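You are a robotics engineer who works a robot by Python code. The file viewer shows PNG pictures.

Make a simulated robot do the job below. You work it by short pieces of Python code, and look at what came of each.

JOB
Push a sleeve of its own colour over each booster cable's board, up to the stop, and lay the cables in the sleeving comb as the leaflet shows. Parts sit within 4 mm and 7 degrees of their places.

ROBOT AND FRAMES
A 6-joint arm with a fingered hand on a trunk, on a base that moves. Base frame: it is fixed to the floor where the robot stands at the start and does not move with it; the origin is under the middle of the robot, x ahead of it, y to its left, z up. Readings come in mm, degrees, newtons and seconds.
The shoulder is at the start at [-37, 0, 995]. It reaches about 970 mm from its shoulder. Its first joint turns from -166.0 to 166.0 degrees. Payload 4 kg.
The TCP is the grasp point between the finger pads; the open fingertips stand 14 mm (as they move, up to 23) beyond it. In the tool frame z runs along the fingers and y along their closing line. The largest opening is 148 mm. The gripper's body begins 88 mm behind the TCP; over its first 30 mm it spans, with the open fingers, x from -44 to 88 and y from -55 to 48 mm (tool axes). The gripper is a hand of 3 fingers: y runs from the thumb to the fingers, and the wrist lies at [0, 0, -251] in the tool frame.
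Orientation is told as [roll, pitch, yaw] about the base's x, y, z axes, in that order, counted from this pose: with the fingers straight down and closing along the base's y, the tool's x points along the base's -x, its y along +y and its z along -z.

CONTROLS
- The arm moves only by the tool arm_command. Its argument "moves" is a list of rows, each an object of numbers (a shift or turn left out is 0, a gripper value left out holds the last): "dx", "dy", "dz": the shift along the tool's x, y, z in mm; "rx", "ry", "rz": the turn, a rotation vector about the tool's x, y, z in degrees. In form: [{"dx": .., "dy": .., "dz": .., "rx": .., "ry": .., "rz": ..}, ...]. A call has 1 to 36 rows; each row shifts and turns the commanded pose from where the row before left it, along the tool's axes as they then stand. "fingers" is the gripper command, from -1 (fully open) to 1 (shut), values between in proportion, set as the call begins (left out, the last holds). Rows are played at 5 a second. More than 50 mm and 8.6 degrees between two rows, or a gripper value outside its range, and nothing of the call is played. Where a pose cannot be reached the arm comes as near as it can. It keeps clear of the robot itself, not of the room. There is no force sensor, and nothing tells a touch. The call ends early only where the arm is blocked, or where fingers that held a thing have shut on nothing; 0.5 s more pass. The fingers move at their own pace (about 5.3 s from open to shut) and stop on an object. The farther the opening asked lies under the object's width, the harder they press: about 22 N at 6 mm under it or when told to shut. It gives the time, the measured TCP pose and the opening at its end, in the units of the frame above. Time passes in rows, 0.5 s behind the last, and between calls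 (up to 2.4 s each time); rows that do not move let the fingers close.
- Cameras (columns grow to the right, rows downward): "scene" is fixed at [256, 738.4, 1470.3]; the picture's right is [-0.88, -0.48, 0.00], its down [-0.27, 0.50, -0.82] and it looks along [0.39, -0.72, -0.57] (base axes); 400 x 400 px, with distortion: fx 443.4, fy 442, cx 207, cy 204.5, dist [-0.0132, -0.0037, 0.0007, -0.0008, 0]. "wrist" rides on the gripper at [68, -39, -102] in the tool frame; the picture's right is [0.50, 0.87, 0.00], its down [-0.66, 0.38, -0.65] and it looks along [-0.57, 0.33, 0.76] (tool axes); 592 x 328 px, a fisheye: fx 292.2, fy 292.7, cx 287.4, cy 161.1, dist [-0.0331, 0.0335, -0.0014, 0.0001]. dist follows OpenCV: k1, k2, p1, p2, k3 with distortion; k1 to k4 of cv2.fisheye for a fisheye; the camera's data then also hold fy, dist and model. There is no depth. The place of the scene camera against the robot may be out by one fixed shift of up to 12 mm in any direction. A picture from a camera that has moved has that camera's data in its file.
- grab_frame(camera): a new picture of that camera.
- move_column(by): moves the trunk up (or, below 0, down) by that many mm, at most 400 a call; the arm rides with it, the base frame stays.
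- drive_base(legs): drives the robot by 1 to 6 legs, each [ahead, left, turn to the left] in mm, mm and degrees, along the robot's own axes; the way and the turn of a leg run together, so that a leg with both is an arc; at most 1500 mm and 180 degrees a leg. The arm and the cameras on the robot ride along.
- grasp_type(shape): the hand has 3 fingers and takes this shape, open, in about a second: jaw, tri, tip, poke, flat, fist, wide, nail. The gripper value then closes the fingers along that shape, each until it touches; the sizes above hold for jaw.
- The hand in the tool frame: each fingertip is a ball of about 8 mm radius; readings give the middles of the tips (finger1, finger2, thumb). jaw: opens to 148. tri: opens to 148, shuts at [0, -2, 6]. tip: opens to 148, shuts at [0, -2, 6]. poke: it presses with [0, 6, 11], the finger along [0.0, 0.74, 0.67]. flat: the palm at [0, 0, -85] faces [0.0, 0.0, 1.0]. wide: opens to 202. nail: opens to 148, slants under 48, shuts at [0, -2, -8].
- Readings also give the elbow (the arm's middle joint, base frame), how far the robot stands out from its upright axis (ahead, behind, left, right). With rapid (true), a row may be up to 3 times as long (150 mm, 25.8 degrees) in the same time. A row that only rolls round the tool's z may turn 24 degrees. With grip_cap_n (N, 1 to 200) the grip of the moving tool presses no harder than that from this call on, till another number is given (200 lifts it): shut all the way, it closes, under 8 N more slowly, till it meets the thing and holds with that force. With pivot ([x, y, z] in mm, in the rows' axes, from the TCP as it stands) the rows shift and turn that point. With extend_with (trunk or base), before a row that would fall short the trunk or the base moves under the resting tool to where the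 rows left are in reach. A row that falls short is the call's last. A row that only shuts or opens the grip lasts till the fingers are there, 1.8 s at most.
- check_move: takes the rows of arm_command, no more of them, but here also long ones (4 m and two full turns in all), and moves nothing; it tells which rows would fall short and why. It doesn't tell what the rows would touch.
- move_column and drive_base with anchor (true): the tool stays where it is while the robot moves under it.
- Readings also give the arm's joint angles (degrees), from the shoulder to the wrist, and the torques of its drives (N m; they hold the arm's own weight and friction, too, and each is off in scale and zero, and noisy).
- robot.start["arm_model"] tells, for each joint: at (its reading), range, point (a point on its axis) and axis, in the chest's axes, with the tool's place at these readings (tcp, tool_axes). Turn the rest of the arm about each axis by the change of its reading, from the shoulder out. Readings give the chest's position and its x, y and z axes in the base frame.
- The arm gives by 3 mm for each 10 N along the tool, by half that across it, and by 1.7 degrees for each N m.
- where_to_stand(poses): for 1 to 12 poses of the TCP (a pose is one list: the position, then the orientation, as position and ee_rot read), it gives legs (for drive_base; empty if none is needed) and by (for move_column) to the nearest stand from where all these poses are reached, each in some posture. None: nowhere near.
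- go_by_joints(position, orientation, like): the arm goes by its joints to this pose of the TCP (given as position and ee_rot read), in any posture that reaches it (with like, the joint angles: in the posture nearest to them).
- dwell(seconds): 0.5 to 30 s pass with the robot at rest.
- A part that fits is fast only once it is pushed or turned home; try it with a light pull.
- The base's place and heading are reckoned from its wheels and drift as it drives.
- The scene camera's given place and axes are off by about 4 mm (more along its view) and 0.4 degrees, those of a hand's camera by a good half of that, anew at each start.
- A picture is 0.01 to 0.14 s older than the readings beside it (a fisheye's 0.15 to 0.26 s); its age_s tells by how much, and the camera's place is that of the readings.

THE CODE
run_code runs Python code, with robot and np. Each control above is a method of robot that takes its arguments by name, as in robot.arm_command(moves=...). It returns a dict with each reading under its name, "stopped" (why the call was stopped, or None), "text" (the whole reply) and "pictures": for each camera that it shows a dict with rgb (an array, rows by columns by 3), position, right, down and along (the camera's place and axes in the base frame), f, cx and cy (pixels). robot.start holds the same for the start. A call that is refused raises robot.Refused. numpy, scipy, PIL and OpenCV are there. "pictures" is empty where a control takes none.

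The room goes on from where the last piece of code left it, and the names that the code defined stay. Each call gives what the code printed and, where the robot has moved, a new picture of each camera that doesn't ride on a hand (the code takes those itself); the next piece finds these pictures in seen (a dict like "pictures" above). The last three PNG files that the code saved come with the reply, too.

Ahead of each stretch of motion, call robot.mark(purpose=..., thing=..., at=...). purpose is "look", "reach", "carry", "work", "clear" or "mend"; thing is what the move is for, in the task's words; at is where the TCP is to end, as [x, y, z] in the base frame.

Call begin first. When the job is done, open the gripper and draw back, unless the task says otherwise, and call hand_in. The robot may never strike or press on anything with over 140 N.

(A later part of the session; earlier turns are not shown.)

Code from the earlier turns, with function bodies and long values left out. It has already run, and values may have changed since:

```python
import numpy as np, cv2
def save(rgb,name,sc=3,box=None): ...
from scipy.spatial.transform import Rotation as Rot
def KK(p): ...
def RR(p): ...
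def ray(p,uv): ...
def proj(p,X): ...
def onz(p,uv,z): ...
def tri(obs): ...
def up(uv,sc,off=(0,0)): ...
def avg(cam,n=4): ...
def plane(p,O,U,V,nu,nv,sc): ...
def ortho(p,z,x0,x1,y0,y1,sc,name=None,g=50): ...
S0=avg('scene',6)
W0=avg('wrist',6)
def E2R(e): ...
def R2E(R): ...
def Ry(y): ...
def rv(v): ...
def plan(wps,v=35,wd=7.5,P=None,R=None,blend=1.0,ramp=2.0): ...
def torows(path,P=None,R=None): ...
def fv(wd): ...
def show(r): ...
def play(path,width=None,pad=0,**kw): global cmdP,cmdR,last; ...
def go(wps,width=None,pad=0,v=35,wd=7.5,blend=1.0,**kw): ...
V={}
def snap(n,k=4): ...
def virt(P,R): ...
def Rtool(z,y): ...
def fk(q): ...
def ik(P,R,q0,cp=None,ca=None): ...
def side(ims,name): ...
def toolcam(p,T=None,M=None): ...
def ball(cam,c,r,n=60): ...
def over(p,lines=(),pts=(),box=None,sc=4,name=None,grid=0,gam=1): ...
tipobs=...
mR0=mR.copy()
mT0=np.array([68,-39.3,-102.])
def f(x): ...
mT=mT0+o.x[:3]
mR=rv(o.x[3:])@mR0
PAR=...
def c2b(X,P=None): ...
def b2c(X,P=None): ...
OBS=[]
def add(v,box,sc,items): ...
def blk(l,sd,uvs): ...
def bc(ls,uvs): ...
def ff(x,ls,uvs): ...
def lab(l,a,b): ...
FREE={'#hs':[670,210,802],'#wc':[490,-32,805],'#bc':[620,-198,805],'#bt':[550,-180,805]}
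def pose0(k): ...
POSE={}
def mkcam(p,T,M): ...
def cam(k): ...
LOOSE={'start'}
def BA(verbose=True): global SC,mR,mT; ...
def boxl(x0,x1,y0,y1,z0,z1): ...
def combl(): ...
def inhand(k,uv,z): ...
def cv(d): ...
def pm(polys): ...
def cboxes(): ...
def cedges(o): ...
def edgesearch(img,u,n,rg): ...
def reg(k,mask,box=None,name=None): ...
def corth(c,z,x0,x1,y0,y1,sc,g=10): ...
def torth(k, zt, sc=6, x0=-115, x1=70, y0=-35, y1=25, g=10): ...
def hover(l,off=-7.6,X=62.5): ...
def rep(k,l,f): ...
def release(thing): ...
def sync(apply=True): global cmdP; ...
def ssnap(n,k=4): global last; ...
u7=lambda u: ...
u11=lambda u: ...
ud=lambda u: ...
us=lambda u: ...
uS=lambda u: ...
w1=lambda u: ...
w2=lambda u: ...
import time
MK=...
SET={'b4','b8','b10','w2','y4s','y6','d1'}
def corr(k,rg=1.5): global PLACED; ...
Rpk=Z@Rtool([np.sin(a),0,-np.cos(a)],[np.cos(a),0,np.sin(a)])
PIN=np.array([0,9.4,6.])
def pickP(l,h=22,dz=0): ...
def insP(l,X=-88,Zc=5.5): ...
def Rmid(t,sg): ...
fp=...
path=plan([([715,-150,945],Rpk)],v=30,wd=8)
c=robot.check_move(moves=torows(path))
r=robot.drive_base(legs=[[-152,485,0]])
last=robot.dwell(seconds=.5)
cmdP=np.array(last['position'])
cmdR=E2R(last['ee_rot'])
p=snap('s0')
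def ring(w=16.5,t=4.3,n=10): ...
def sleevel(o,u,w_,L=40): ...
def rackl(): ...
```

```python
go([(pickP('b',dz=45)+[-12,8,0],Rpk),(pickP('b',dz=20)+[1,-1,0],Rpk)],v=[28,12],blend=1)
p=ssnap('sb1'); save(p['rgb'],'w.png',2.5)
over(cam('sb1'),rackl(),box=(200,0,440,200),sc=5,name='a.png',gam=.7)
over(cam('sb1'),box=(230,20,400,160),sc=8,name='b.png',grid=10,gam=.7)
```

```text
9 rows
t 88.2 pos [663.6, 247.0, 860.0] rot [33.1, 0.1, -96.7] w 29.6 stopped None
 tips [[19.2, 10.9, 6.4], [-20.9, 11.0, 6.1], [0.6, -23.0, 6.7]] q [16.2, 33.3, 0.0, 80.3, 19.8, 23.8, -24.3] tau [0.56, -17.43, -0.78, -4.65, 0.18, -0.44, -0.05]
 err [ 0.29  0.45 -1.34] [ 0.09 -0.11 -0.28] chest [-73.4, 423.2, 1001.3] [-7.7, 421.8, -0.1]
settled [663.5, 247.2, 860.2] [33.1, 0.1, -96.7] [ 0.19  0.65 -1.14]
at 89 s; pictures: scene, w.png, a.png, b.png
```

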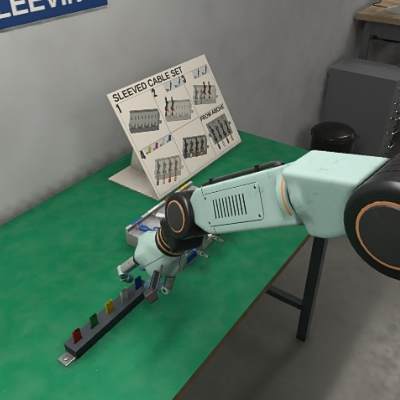

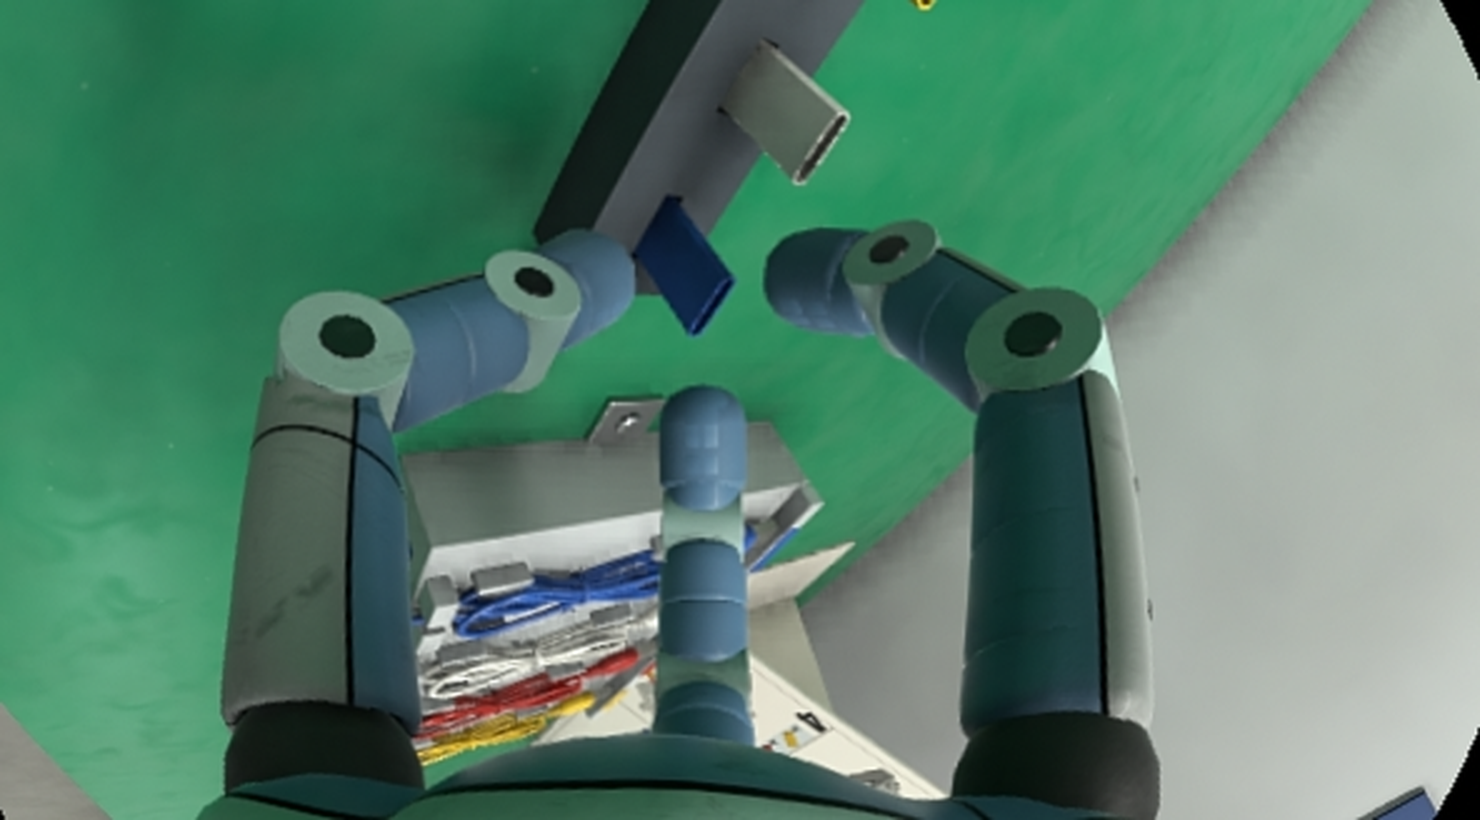

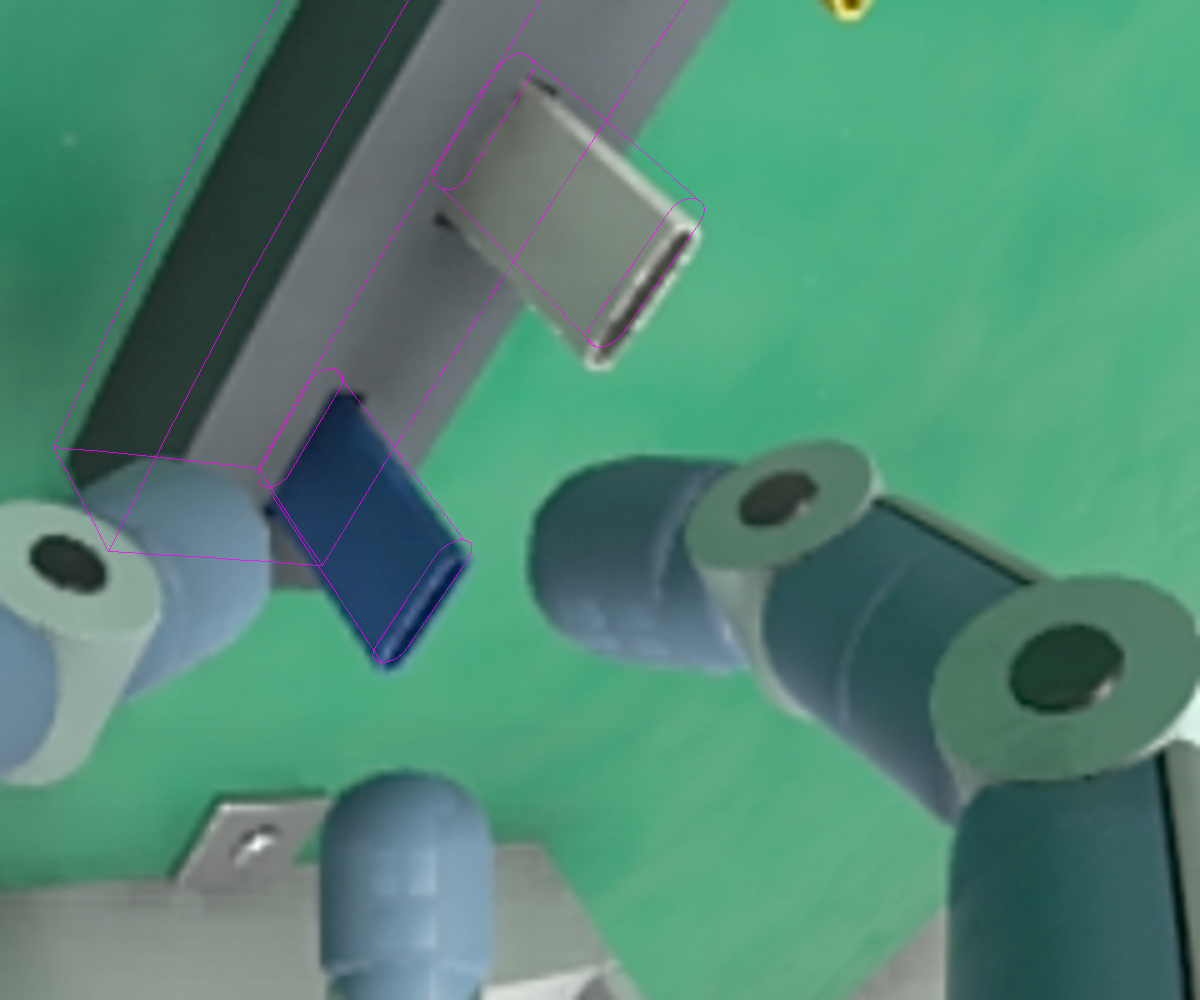

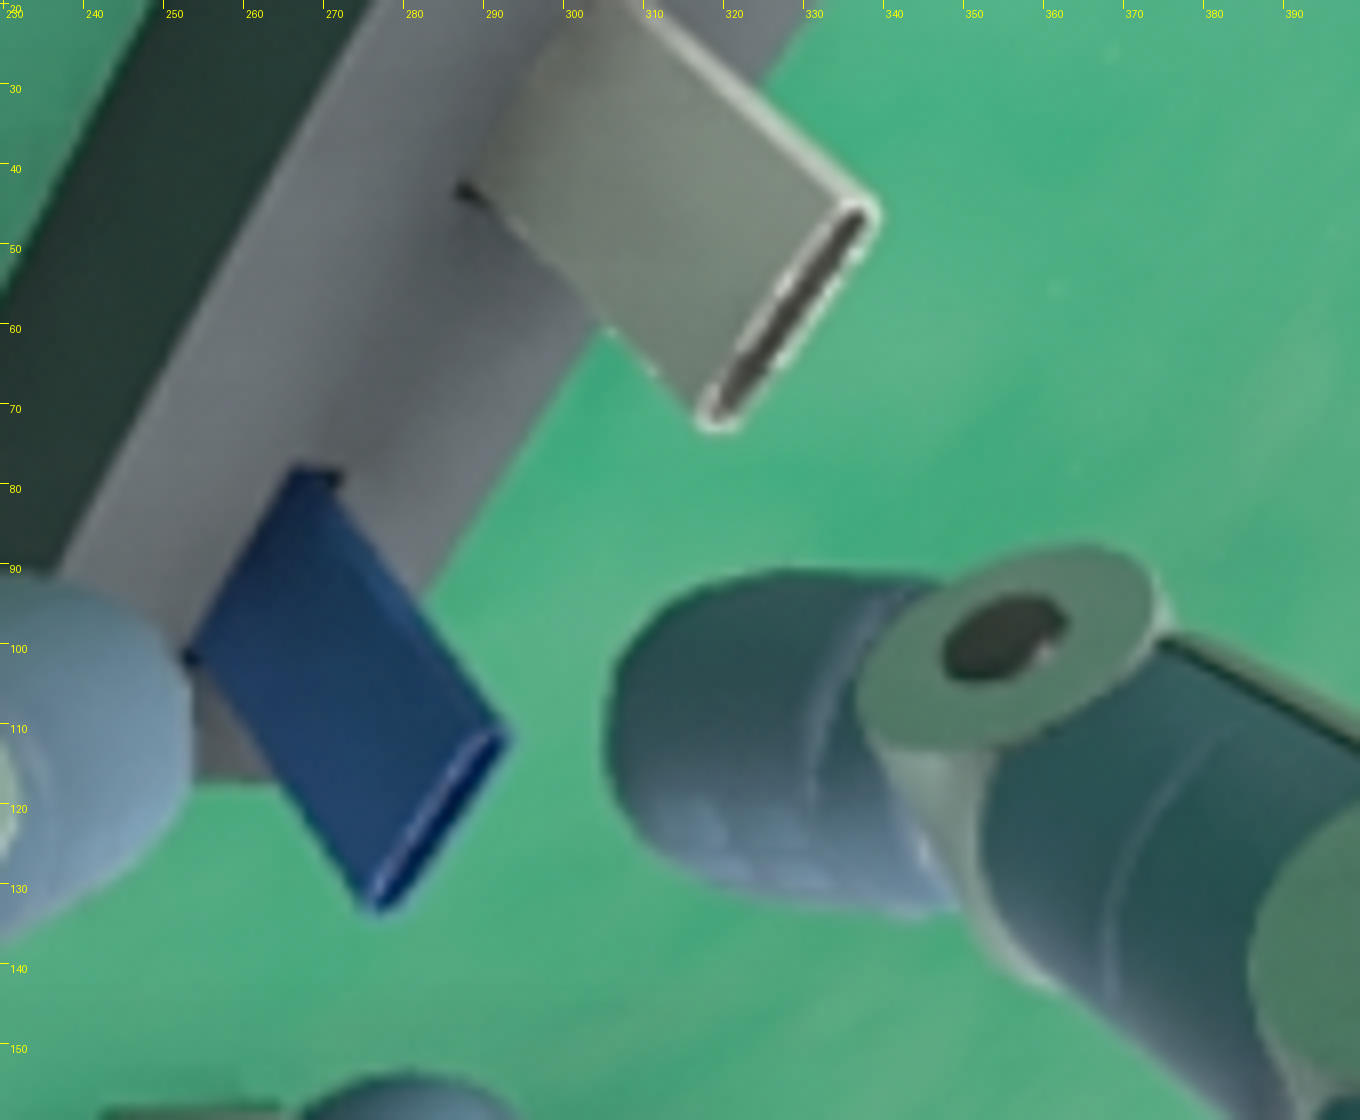

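```python
from scipy.sparse import lil_matrix
RK=dict(rx0=15.5,rx1=45.5,ry0=208,rzt=-10.5,ryaw=0,sx=30.5,sy=228,sp=40,sw=9,st=2.6,sz=14.3)
PAR.update(RK);PAR0=dict(PAR);PAR0.update(pit=60,W=125)
PSD={k:10 for k in PAR};PSD.update(pit=.1,W=.3,sp=.1,ryaw=.3)
sl=lambda i,a,b:f'sx+{a}*st-ryaw*.01745*({i}*sp),sy+{i}*sp+{b}*sw,rzt'
top=lambda l:f'tx{l},ty{l},sz'
for i,l in enumerate('bwygr'): PAR[f'tx{l}']=30.3;PAR[f'ty{l}']=228+40*i;PSD[f'tx{l}']=PSD[f'ty{l}']=10
PAR0.update({k:v for k,v in PAR.items() if k not in PAR0})
add('b7',(0,20),10,[('rx1,ry0,rzt',(690,312)),('rx0,ry0,rzt',(660,753)),('rx1,ry0,-H',(880,191)),(sl(0,1,1),(335,371)),(sl(0,1,-1),(541,453)),(sl(0,-1,-1),(541,528)),(sl(1,-1,-1),(108,350)),(top('b'),(163,654))])
add('b11',(0,0),6,[('rx1,ry0,rzt',(596,179)),('rx0,ry0,rzt',(558,413)),('rx1,ry0,-H',(684,128)),(sl(0,1,1),(393,214)),(sl(0,1,-1),(507,256)),(sl(0,-1,-1),(503,294)),(sl(1,1,1),(168,130)),(sl(1,-1,-1),(264,206)),(sl(2,-1,-1),(56,129)),(top('b'),(318,339)),(top('w'),(72,246))])
add('s0',(240,0),8,[('rx0,ry0,rzt',(140,950)),('rx0,ry0,-H',(100,820)),(top('b'),(389,977)),(top('w'),(557,745)),(top('y'),(734,488)),(top('g'),(927,211)),(sl(0,-1,-1),(253,902)),(sl(1,-1,-1),(396,675)),(sl(2,-1,-1),(561,421)),(sl(3,-1,-1),(735,157))])
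add('s0',(155,135),8,[('0,W,0',(538,347)),('0,W,-H',(462,183)),('D+wt,W,-H',(1185,147)),('D+wt,W,wh',(1299,320))])
add('sb1',(230,20),8,[(top('b'),(436,822)),(top('w'),(788,313)),(sl(0,-1,-1),(178,660)),(sl(0,-1,1),(293,463)),(sl(0,1,1),(348,473)),(sl(1,-1,-1),(452,193))])
add('sb1',(200,0),5,[(sl(1,-1,1),(530,76)),(sl(1,1,1),(560,90)),('rx0,ry0,-H',(69,462))])
add('sb1',(0,0),2.5,[('0,W,0',(429,548)),('D+wt,W,-H',(771,422)),('D+wt,W,wh',(823,504))])
add('d1',(290,130),7,[(top(l),(u[0]-840,u[1])) for l,u in zip('bwygr',[(1027,265),(1134,323),(1248,391),(1338,440),(1428,492)])])
add('S',(0,0),3,[(top(l),u) for l,u in zip('bwygr',[(415,830),(371,866),(327,902),(279,944),(230,989)])])
LOBS=[]
def addl(v,box,sc,items):
    for (x,z),uv in items: LOBS.append((v,f'{x}+ryaw*.01745*20,208,{z}',f'{x}-ryaw*.01745*180,408,{z}',up(uv,sc,box)))
NT,FT,NB=('rx0','rzt'),('rx1','rzt'),('rx0','-H')
addl('b7',(0,20),10,[(FT,(0,50)),(NT,(0,468))]);addl('b11',(0,0),6,[(FT,(75,0)),(NT,(0,198))])
addl('s0',(240,0),8,[(NT,(750,0)),(FT,(972,0)),(NB,(597,0))]);addl('sb1',(230,20),8,[(NT,(380,0)),(NT,(55,568)),(FT,(805,0)),(FT,(420,590)),(NB,(150,0)),(NB,(0,290))])
PH2={'s0','sb1'};SET|=PH2; DR=np.zeros(6); DC=np.array([620,150,850.])
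def drift(P,R,d=None):
    d=DR if d is None else d; M=rv(d[3:]); return DC+M@(P-DC)+d[:3],M@R
def boxesP(P):
    global PAR
    k=PAR;PAR=P;B=cboxes();PAR=k;return B
def frac(X):
    B=cboxes();idx=np.full(len(X),-1);F=np.zeros_like(X)
    for i,b in enumerate(B):
        f=(X-b[0::2])/(b[1::2]-b[0::2]);on=((np.abs(f)<1e-6)|(np.abs(f-1)<1e-6)).sum(1)>=2;on&=(f>-1e-6).all(1)&(f<1+1e-6).all(1);idx[on]=i;F[on]=f[on]
    return idx,F
INTR=np.zeros(4)
def wintr(p,i=None):
    i=INTR if i is None else i;q=dict(p);q['f']=292.2+i[0];q['fy']=292.7+i[0];q['cx']=287.4+i[1];q['cy']=161.1+i[2];q['dist']=np.array([-0.0331+i[3]*.01,0.0335,-0.0014,0.0001]);return q
def BA2(skip=(),rg=1.25):
    global mT,mR,SC,DR,INTR
    vs=sorted(({o[0] for o in OBS}|set(MK))-{'S'}-set(skip));pk=list(PAR);fk_=list(FREE);p0={k:pose0(k) for k in vs}
    cc=lambda e:e if e[0]=='#' else compile(e,'','eval')
    by={k:[(cc(e),u,e) for v,e,u in OBS if v==k] for k in vs+['S']};bl={k:[(cc(a),cc(b),u) for v,a,b,u in LOBS if v==k] for k in vs+['S']}
    E={}
    for k in vs:
        if k in MK:
            X,m,n,_=corr(k,rg);i,F=frac(X);ok=i>=0;E[k]=(i[ok],F[ok],m[ok],n[ok])
    ng=len(pk)+3*len(fk_)+22
    def un(x):
        P=dict(zip(pk,x[:len(pk)]));i=len(pk);F={k:x[i+3*j:i+3*j+3] for j,k in enumerate(fk_)};i+=3*len(fk_)
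        return P,F,x[i:i+6],x[i+6:i+12],x[i+12:i+18],x[i+18:i+22],x[i+22:].reshape(-1,6)
    def f(x,rep=False,blocks=False):
        P,F,m,s_,dr,it,d=un(x);T=mT0+m[:3];M=rv(m[3:])@mR0;B=boxesP(P);Wi=wintr(W0,it)
        res=[np.r_[m[:3]/2.5,m[3:]/.3,s_[:3]/9,s_[3:]/.5,dr/[8,8,1,.1,.1,.5],it/[1,1,1,.3],[(P[k]-PAR0[k])/PSD[k] for k in pk],(proj(mkcam(Wi,T,M),[a for a,_ in tipobs])-[b for _,b in tipobs]).ravel()/.7]]
        for j,k in enumerate(vs+['S']):
            rr=[]
            if k=='S': c=mkcam(S0,S0['position']+s_[:3],rv(s_[3:])@RR(S0))
            else:
                Pp,Rp=drift(*p0[k],dr) if k in PH2 else p0[k];R=rv(d[j,3:])@Rp;c=mkcam(Wi,Pp+d[j,:3]+R@T,R@M)
                rr+=[d[j,:3]/([5,5,.7] if k in LOOSE else .45 if k in SET else 2),d[j,3:]/([.1,.1,.4] if k in LOOSE else .06 if k in SET else .2)]
            s=''
            if by[k]:
                C=c2b([(0,0,0) if isinstance(e,str) else eval(e,{},P) for e,_,_ in by[k]],P);X=[F[e] if isinstance(e,str) else b for (e,_,_),b in zip(by[k],C)]
                e=proj(c,X)-[u for _,u,_ in by[k]];rr.append(e.ravel()/.4);n=np.linalg.norm(e,axis=1)
                if rep:s+=f' pts {np.sqrt((n**2).mean()):.2f} max {n.max():.2f} {by[k][n.argmax()][2][:22]}'
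            for a_,b_,u in bl[k]:
                A,Bb=c2b([eval(a_,{},P),eval(b_,{},P)],P)-c['position'];nn=np.cross(A,Bb);rr.append([ray(c,u)[0]@nn/np.linalg.norm(nn)*292/.3])
            if k in E:
                i,Fr,mm,n=E[k];e=((proj(c,c2b(B[i][:,0::2]+Fr*(B[i][:,1::2]-B[i][:,0::2]),P))-mm)*n).sum(1);rr.append(e/1.2)
                if rep:s+=f' edges {len(e)} {e.std():.2f}'
            res.append(np.concatenate(rr))
            if rep and (k in SET or k=='S' or k in('b7','b11')): print(k,s,d[j] if k!='S' else s_)
        return [len(r) for r in res] if blocks else np.concatenate(res)
    x=np.r_[[PAR[k] for k in pk],np.ravel([FREE[k] for k in fk_]),mT-mT0,np.degrees(Rot.from_matrix(mR@mR0.T).as_rotvec()),np.zeros(6),DR,INTR,np.zeros(6*len(vs))]
    ed=np.r_[0,np.cumsum(f(x,blocks=True))]
    for it_ in range(6):
        r0=f(x);J=np.zeros((len(r0),len(x)))
        for i in range(ng): y=x.copy();y[i]+=1e-3;J[:,i]=(f(y)-r0)*1e3
        for i in range(6):
            y=x.copy();y[ng+i::6]+=1e-3;dd=(f(y)-r0)*1e3
            for j in range(len(vs)):J[ed[j+1]:ed[j+2],ng+6*j+i]=dd[ed[j+1]:ed[j+2]]
        w=np.ones(len(r0)) if it_<2 else 1/np.sqrt(1+(r0/2)**2);Hs=J.T@(J*w[:,None]);x=x-np.linalg.solve(Hs,J.T@(w*r0))
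    P,F,m,s_,DR,INTR,d=un(x);PAR.update(P);FREE.update(F);mT=mT0+m[:3];mR=rv(m[3:])@mR0;SC=mkcam(S0,S0['position']+s_[:3],rv(s_[3:])@RR(S0))
    for j,k in enumerate(vs): Pp,Rp=drift(*p0[k]) if k in PH2 else p0[k];POSE[k]=(Pp+d[j,:3],rv(d[j,3:])@Rp)
    f(x,True);print({k:round(float(v),2) for k,v in PAR.items()});print('mount',m,'drift',DR,'intr',INTR);sd=np.sqrt(np.diag(np.linalg.inv(Hs)));print('sd mount',un(sd)[2]);return un(sd)
def cam(k):
    P,R=POSE.get(k) or (drift(*pose0(k)) if k[0]=='s' and k!='start' else pose0(k)); return mkcam(wintr(V[k]),P+R@mT,R@mR)
def tcam(k): return mkcam(wintr(V[k]),mT,mR)
t0=time.time();BA2();print(time.time()-t0)
P,R=POSE['sb1'];print('pinch in comb',b2c(P+R@PIN),R2E(R),R2E(Rpk))
```

```text
b10  edges 203 0.37 [0.2  0.3  0.32 0.01 0.01 0.  ]
b11  pts 0.32 max 0.53 txb,tyb,sz edges 237 0.40 [ 0.16 -0.92 -1.13  0.09 -0.04 -0.07]
b4  pts 0.78 max 0.97 0,-W,-H edges 69 0.50 [ 0.04 -0.6  -0.1   0.    0.01  0.  ]
b7  pts 0.35 max 0.58 rx1,ry0,rzt edges 253 0.37 [ 1.1  -0.68 -0.62  0.05  0.1   0.  ]
b8  edges 202 0.38 [ 0.03 -0.69  0.56  0.01  0.02 -0.  ]
d1  pts 0.48 max 1.47 txy,tyy,sz [-0.74 -0.07 -0.24  0.    0.07 -0.05]
s0  pts 1.26 max 4.48 rx0,ry0,-H [ 0.11 -0.04 -0.17  0.01  0.01  0.01]
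sb1  pts 0.57 max 1.22 sx+-1*st-ryaw*.01745*( [-0.11  0.04  0.25  0.01  0.01 -0.  ]
w2  edges 211 0.42 [-0.19  0.76 -0.07 -0.02  0.01  0.02]
y4s  edges 93 0.39 [ 0.35  0.28 -0.27 -0.01 -0.   -0.01]
y6  edges 118 0.39 [ 0.14  0.26 -0.28 -0.01  0.   -0.  ]
S  pts 0.50 max 1.27 #hs [-8.39  4.76  5.51  0.13  0.47 -0.06]
{'cx': 617.53, 'cy': 21.71, 'cz': 833.91, 'yaw': -6.39, 'W': 124.46, 'H': 33.52, 'D': 156.83, 'wt': 7.52, 'wh': 11.01, 'pit': 59.82, 'x0': 1.0, 'x1': 8.93, 'bh': 10.53, 's': 3.25, 'bo': 17.66, 'f0': 16.92, 'fl': 19.34, 'f1': 89.19, 'fy': 16.1, 'fh': 7.2, 'ft': 2.43, 'lw': 17.3, 'rx0': 14.6, 'rx1': 45.76, 'ry0': 209.43, 'rzt': -12.45, 'ryaw': -0.12, 'sx': 30.34, 'sy': 228.71, 'sp': 39.94, 'sw': 8.98, 'st': 2.56, 'sz': 13.71, 'txb': 30.12, 'tyb': 228.86, 'txw': 30.34, 'tyw': 268.62, 'txy': 30.56, 'tyy': 308.6, 'txg': 30.3, 'tyg': 348.65, 'txr': 29.43, 'tyr': 388.68}
mount [ 2.21  2.83 -3.43 -0.22  0.03  0.27] drift [-1.59  1.37  0.4   0.04  0.04  0.16] intr [ 0.19 -0.3   0.05 -0.1 ]
sd mount [0.26 0.22 0.32 0.1  0.08 0.11]
1.9694876670837402
pinch in comb [ 29.48 229.35  27.14] [ 32.99   0.13 -96.54] [ 33.     0.   -96.42]
at 89 s; pictures: none, as the robot has not moved
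```

```python
def b2r(v): return rv(DR[3:]).T@cv(v)   # a step in the comb frame, in the robot's own frame
d=np.array([PAR['txb']+.1,PAR['tyb'],8.8])-b2c(P+R@PIN);print(d)
P0=cmdP.copy()
go([(P0+b2r([d[0],d[1],-4]),cmdR),(P0+b2r(d),cmdR)],v=6,blend=.5)
p=ssnap('sb2');PH2.add('sb2');SET.add('sb2')
def rackl(which='bwygr'):
    g=PAR;L=boxl(g['rx0'],g['rx1'],g['ry0'],408,-g['H'],g['rzt'])
    for i,l in enumerate('bwygr'):
        if l in which:L+=sleevel([g['tx'+l],g['ty'+l],g['sz']],[0,0,-1],[0,1,0],g['sz']-g['rzt'])
        y=g['sy']+i*g['sp'];L+=boxl(g['sx']-g['st'],g['sx']+g['st'],y-g['sw'],y+g['sw'],g['rzt'],g['rzt'])
    return [c2b(l) for l in L]
c=cam('sb2');Pp,Rp=drift(*pose0('sb2'));print(b2c(Pp+Rp@PIN))
over(c,rackl()+[ball(c,Pp+Rp@t,8.6) for t in p['tips']],box=(200,0,440,200),sc=5,name='a.png',gam=.7)
over(c,box=(230,20,400,180),sc=7,name='b.png',grid=10,gam=.7)
```

```text
[  0.74  -0.49 -18.34]
5 rows
t 90.0 pos [662.9, 246.1, 842.4] rot [33.1, 0.2, -96.7] w 29.6 stopped None
 tips [[18.4, 11.6, 6.5], [-20.9, 11.0, 6.1], [0.6, -23.0, 6.7]] q [16.1, 34.8, 0.0, 80.9, 21.5, 21.8, -26.1] tau [0.08, -16.45, -0.87, -4.14, 0.2, -0.3, -0.11]
 err [-1.11  0.13 -0.6 ] [ 0.19 -0.12 -0.28] chest [-73.5, 423.2, 1001.3] [-7.7, 421.8, -0.1]
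settled [662.8, 246.3, 842.3] [33.1, 0.2, -96.8] [-1.21  0.33 -0.7 ]
[ 28.92 228.9    9.84]
at 91 s; pictures: scene, a.png, b.png
```

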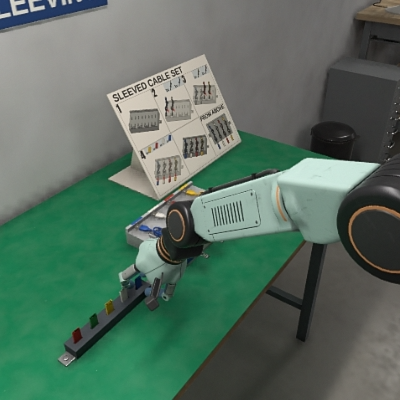

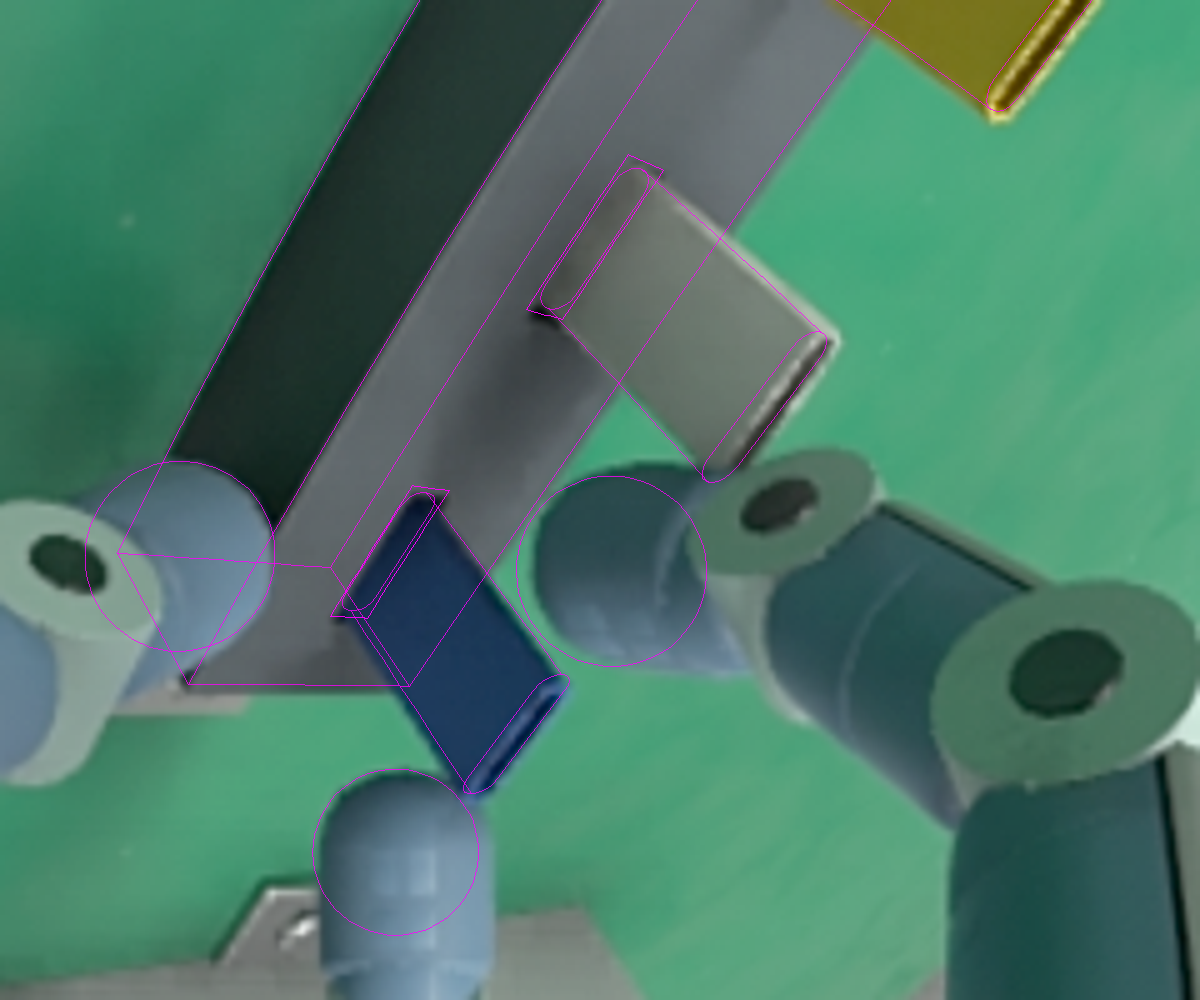

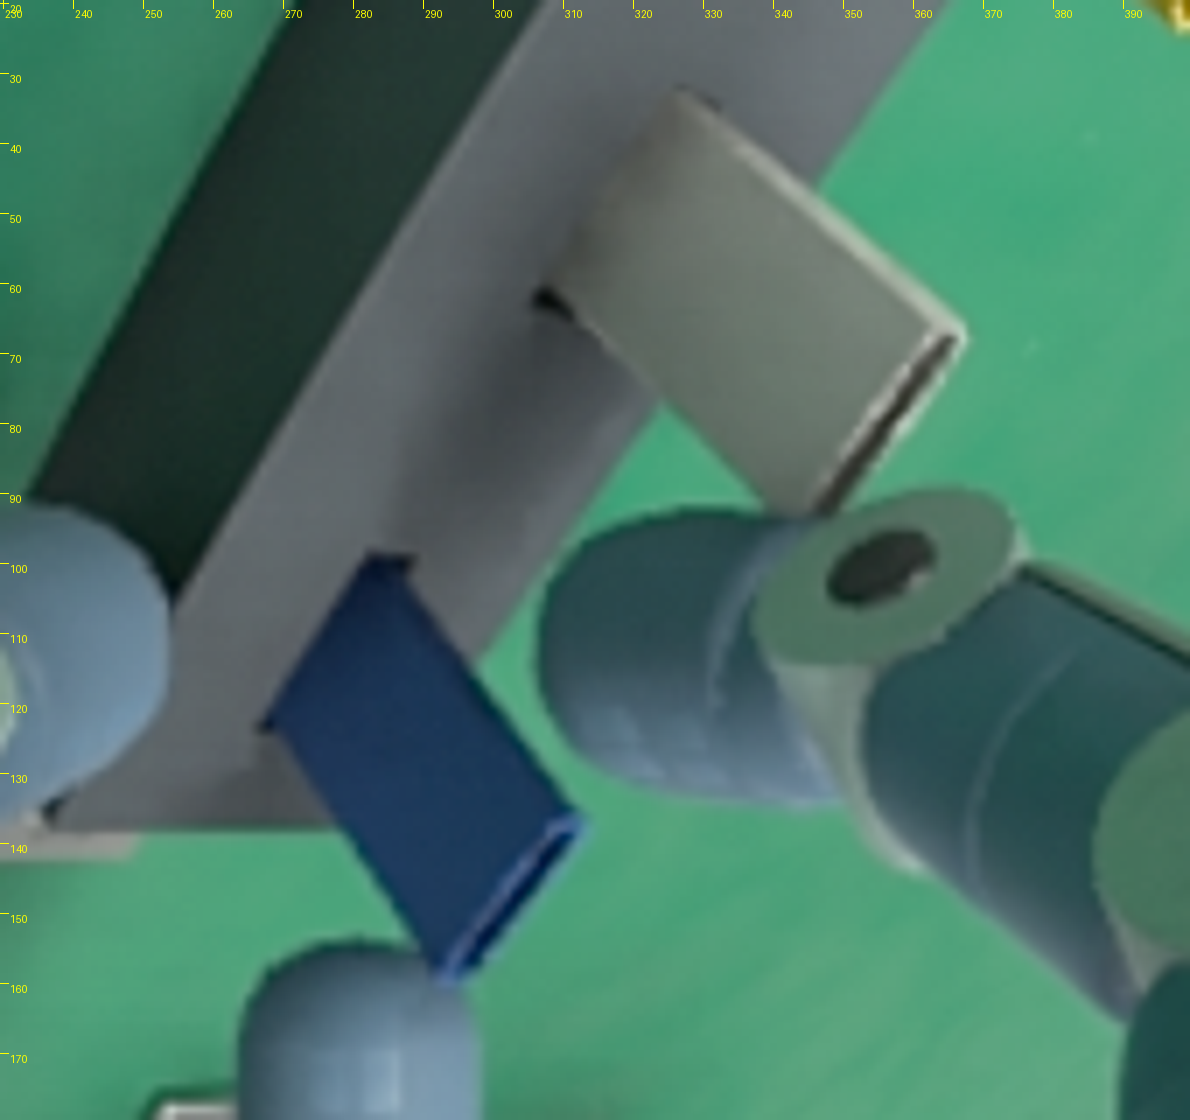

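```python
add('sb2',(230,20),7,[(top('b'),(513,898)),(sl(0,-1,-1),(253,732)),(sl(0,-1,1),(367,549)),(sl(0,1,1),(420,556)),(sl(1,-1,-1),(528,304)),('rx0,ry0,rzt',(47,829))])
addl('sb2',(230,20),7,[(NT,(543,0)),(NT,(178,600)),(FT,(950,0)),(FT,(490,650)),(NB,(293,0)),(NB,(33,490))])
BA2()
P,R=POSE['sb2'];print('pinch in comb',b2c(P+R@PIN))
print('sleeve top in tool',R.T@(c2b([PAR['txb'],PAR['tyb'],PAR['sz']])-P))
# ball centres from the picture, on the plane tool z = 6
for k,us_ in (('sb1',[(178,553),(626,556),(408,858)]),('sb2',[(177,555),(629,563),(408,857)])):
    print(k,[onz(tcam(k),up(u,5,(200,0)),6) for u in us_])
```

```text
b10  edges 204 0.34 [ 0.23  0.33  0.39 -0.    0.01  0.01]
b11  pts 0.32 max 0.62 txb,tyb,sz edges 226 0.31 [ 0.28 -0.92 -1.09  0.1  -0.   -0.07]
b4  pts 0.85 max 1.05 f0+fl,-1.5*pit-fy-ft/2 edges 74 0.49 [ 0.11 -0.6  -0.06 -0.02  0.02  0.01]
b7  pts 0.33 max 0.48 rx1,ry0,rzt edges 255 0.35 [ 1.18 -0.67 -0.57  0.06  0.14 -0.  ]
b8  edges 201 0.35 [ 0.01 -0.69  0.6   0.01  0.02  0.  ]
d1  pts 0.48 max 1.46 txy,tyy,sz [-0.84 -0.06 -0.27  0.01  0.09 -0.05]
s0  pts 1.28 max 4.58 rx0,ry0,-H [ 0.06 -0.11 -0.03 -0.    0.    0.01]
sb1  pts 0.57 max 1.17 rx0,ry0,-H [-0.31 -0.    0.54 -0.01  0.01  0.01]
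sb2  pts 0.28 max 0.49 rx0,ry0,rzt [ 0.23  0.11 -0.46  0.01  0.01 -0.01]
w2  edges 217 0.44 [-0.17  0.71 -0.04 -0.03  0.01  0.02]
y4s  edges 93 0.38 [ 0.35  0.22 -0.28 -0.01  0.   -0.02]
y6  edges 128 0.35 [ 0.06  0.3  -0.35 -0.01  0.   -0.01]
S  pts 0.51 max 1.26 #hs [-8.32  4.99  5.48  0.11  0.49 -0.06]
{'cx': 617.53, 'cy': 21.69, 'cz': 833.98, 'yaw': -6.37, 'W': 124.45, 'H': 33.48, 'D': 156.8, 'wt': 7.58, 'wh': 10.96, 'pit': 59.84, 'x0': 0.96, 'x1': 8.94, 'bh': 10.52, 's': 3.24, 'bo': 17.68, 'f0': 16.88, 'fl': 19.44, 'f1': 89.12, 'fy': 16.13, 'fh': 7.27, 'ft': 2.59, 'lw': 17.3, 'rx0': 14.49, 'rx1': 45.9, 'ry0': 209.47, 'rzt': -12.48, 'ryaw': -0.09, 'sx': 30.37, 'sy': 228.81, 'sp': 39.93, 'sw': 8.99, 'st': 2.55, 'sz': 13.61, 'txb': 30.12, 'tyb': 229.09, 'txw': 30.35, 'tyw': 268.75, 'txy': 30.56, 'tyy': 308.7, 'txg': 30.29, 'tyg': 348.71, 'txr': 29.46, 'tyr': 388.77}
mount [ 2.24  2.87 -3.34 -0.21  0.01  0.26] drift [-1.45  1.55  0.12  0.02  0.07  0.14] intr [ 0.1  -0.23  0.02 -0.09]
sd mount [0.26 0.22 0.32 0.1  0.08 0.11]
pinch in comb [ 29.38 229.22   8.97]
sleeve top in tool [-0.11 12.55  2.51]
sb1 [array([  1.25, -23.36,   6.  ]), array([20.63, 11.6 ,  6.  ]), array([-20.91,  12.46,   6.  ])]
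sb2 [array([  1.01, -23.36,   6.  ]), array([20.15, 12.24,  6.  ]), array([-20.78,  12.39,   6.  ])]
at 91 s; pictures: none, as the robot has not moved
```

```python
play([],width=14,pad=1,grip_cap_n=8)
p=ssnap('sb3');PH2.add('sb3');SET.add('sb3')
c=cam('sb2');c['rgb']=p['rgb']
over(c,rackl(),box=(200,0,440,200),sc=5,name='a.png',gam=.7)
over(c,box=(220,70,360,200),sc=8,name='b.png',grid=10,gam=.7);print(last['fingertips'],last['gripper_width'])
```

```text
1 rows
t 91.6 pos [664.1, 246.3, 843.1] rot [33.1, 0.1, -96.7] w 18.8 stopped None
 tips [[14.5, 4.9, 5.1], [-15.2, 5.8, 4.1], [-0.2, -9.2, 1.7]] q [16.1, 34.9, 0.0, 80.8, 21.4, 21.8, -26.0] tau [1.03, -16.26, -0.91, -4.19, 0.04, -0.06, -0.02]
 err [0.09 0.33 0.1 ] [ 0.09 -0.11 -0.28] chest [-73.2, 423.3, 1001.3] [-7.7, 421.8, -0.1]
settled [663.9, 246.2, 843.0] [33.1, 0.1, -96.7] [-0.11  0.23 -0.  ]
[[14.5, 4.9, 5.1], [-15.2, 5.8, 4.1], [-0.2, -9.2, 1.7]] 18.2
at 92 s; pictures: scene, a.png, b.png
```

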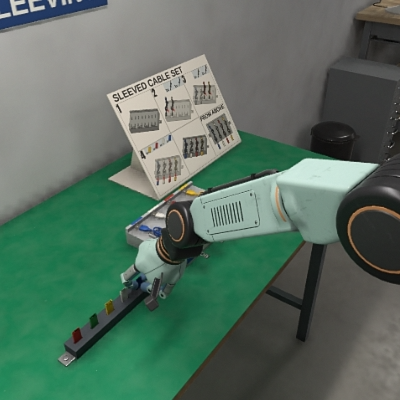

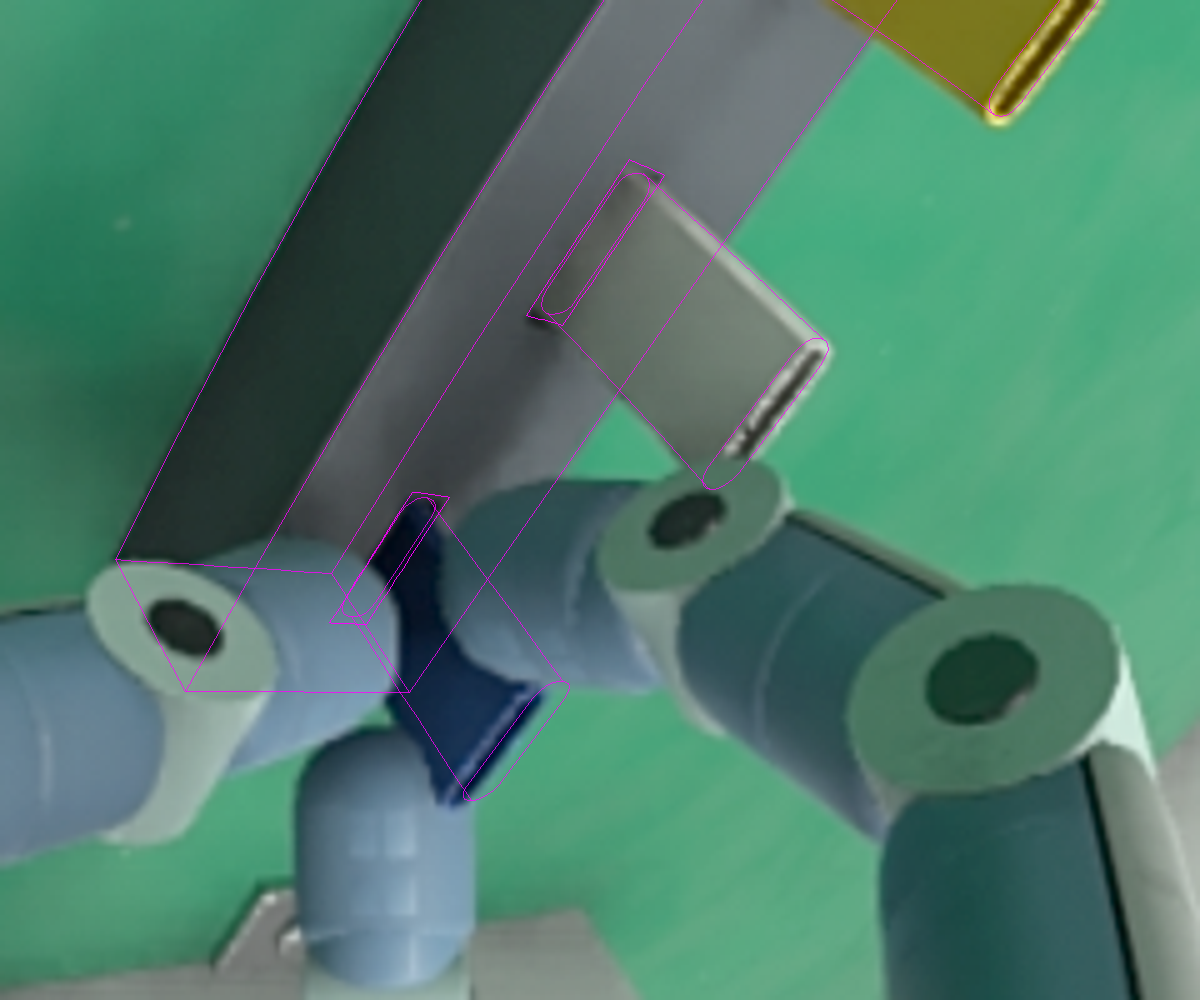

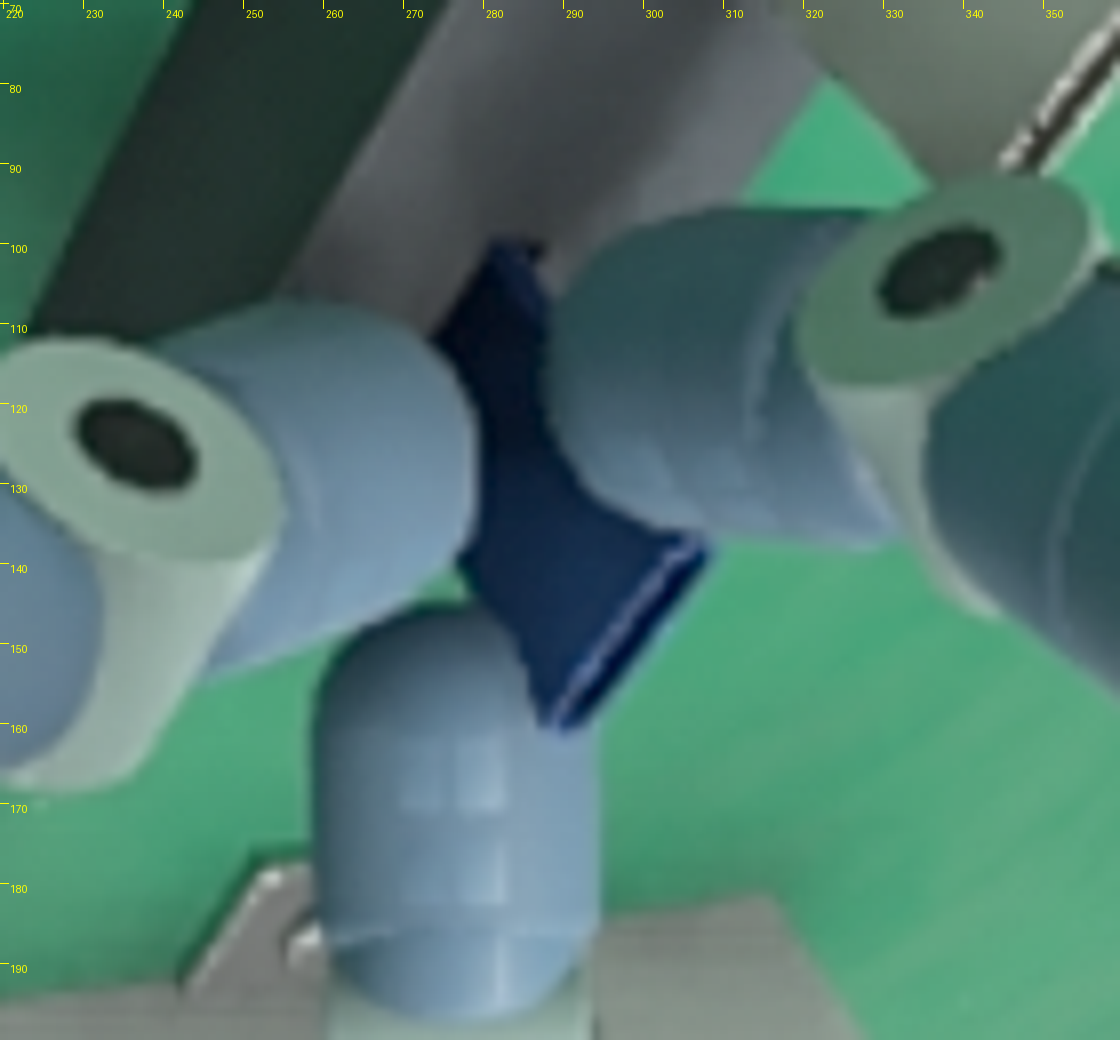

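```python
robot.mark(purpose='carry',thing='blue sleeve',at=insP('b').round().tolist())
P0=cmdP.copy()
play([(P0+b2r([1.2,0,.5]),cmdR),(P0+b2r([2,0,3]),cmdR),(P0+b2r([2,0,7]),cmdR)])
p=ssnap('sb4');print(last['fingertips'],last['gripper_width'])
side([over(cam(k),box=(230,70,340,190),sc=7,grid=10,gam=.6) for k in('sb3','sb4')],'a.png')
```

```text
3 rows
t 93.0 pos [666.2, 246.6, 850.1] rot [33.0, 0.1, -96.8] w 17.6 stopped None
 tips [[13.3, 3.6, 5.1], [-15.2, 4.6, 3.6], [-0.2, -9.2, 1.7]] q [16.0, 34.5, 0.0, 80.2, 20.4, 22.7, -24.9] tau [0.68, -16.84, -0.91, -4.56, 0.14, -0.36, -0.07]
 err [0.21 0.85 0.1 ] [ 0.1  -0.01 -0.38] chest [-73.5, 423.3, 1001.3] [-7.7, 421.8, -0.1]
settled [666.3, 246.5, 850.0] [33.0, 0.1, -96.7] [ 0.31  0.75 -0.  ]
[[13.3, 3.6, 5.1], [-15.2, 4.6, 3.6], [-0.2, -9.2, 1.7]] 17.6
at 94 s; pictures: scene, a.png
```

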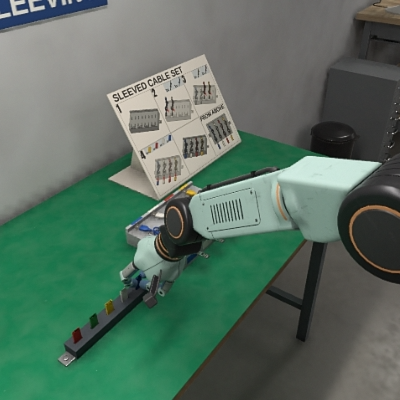

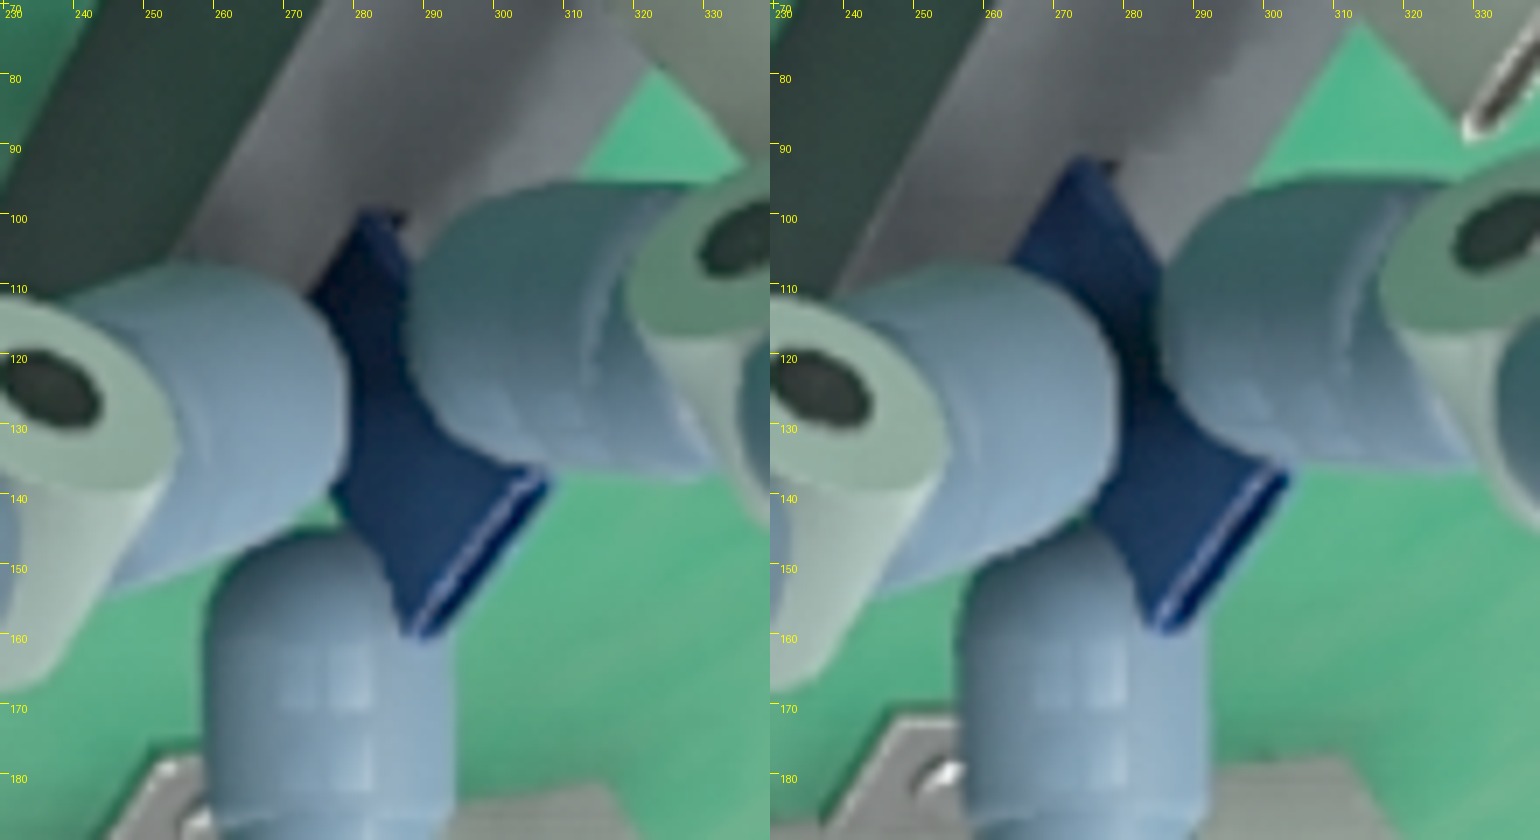

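```python
go([(cmdP+[0,0,23],cmdR)],v=8)
p=ssnap('sb5');print(last['fingertips'],last['gripper_width'])
side([over(cam(k),box=(230,70,340,190),sc=7,grid=10,gam=.6) for k in('sb4','sb5')],'a.png')
save(avg('scene',8)['rgb'],'s.png',9,(80,230,190,330))
```

```text
5 rows
t 94.9 pos [665.2, 246.2, 873.9] rot [33.1, 0.2, -96.8] w 17.6 stopped None
 tips [[13.3, 3.6, 5.1], [-15.2, 4.6, 3.6], [-0.2, -9.2, 1.7]] q [16.2, 32.7, 0.0, 79.5, 18.8, 25.2, -23.2] tau [0.82, -16.59, -0.77, -5.08, 0.07, -0.36, 0.0]
 err [-0.79  0.45  0.9 ] [ 0.19 -0.12 -0.38] chest [-73.5, 423.3, 1001.3] [-7.7, 421.8, -0.1]
settled [665.3, 246.2, 873.7] [33.1, 0.0, -96.7] [-0.69  0.45  0.7 ]
[[13.3, 3.6, 5.1], [-15.2, 4.6, 3.6], [-0.2, -9.2, 1.7]] 17.6
at 95 s; pictures: scene, a.png, s.png
```

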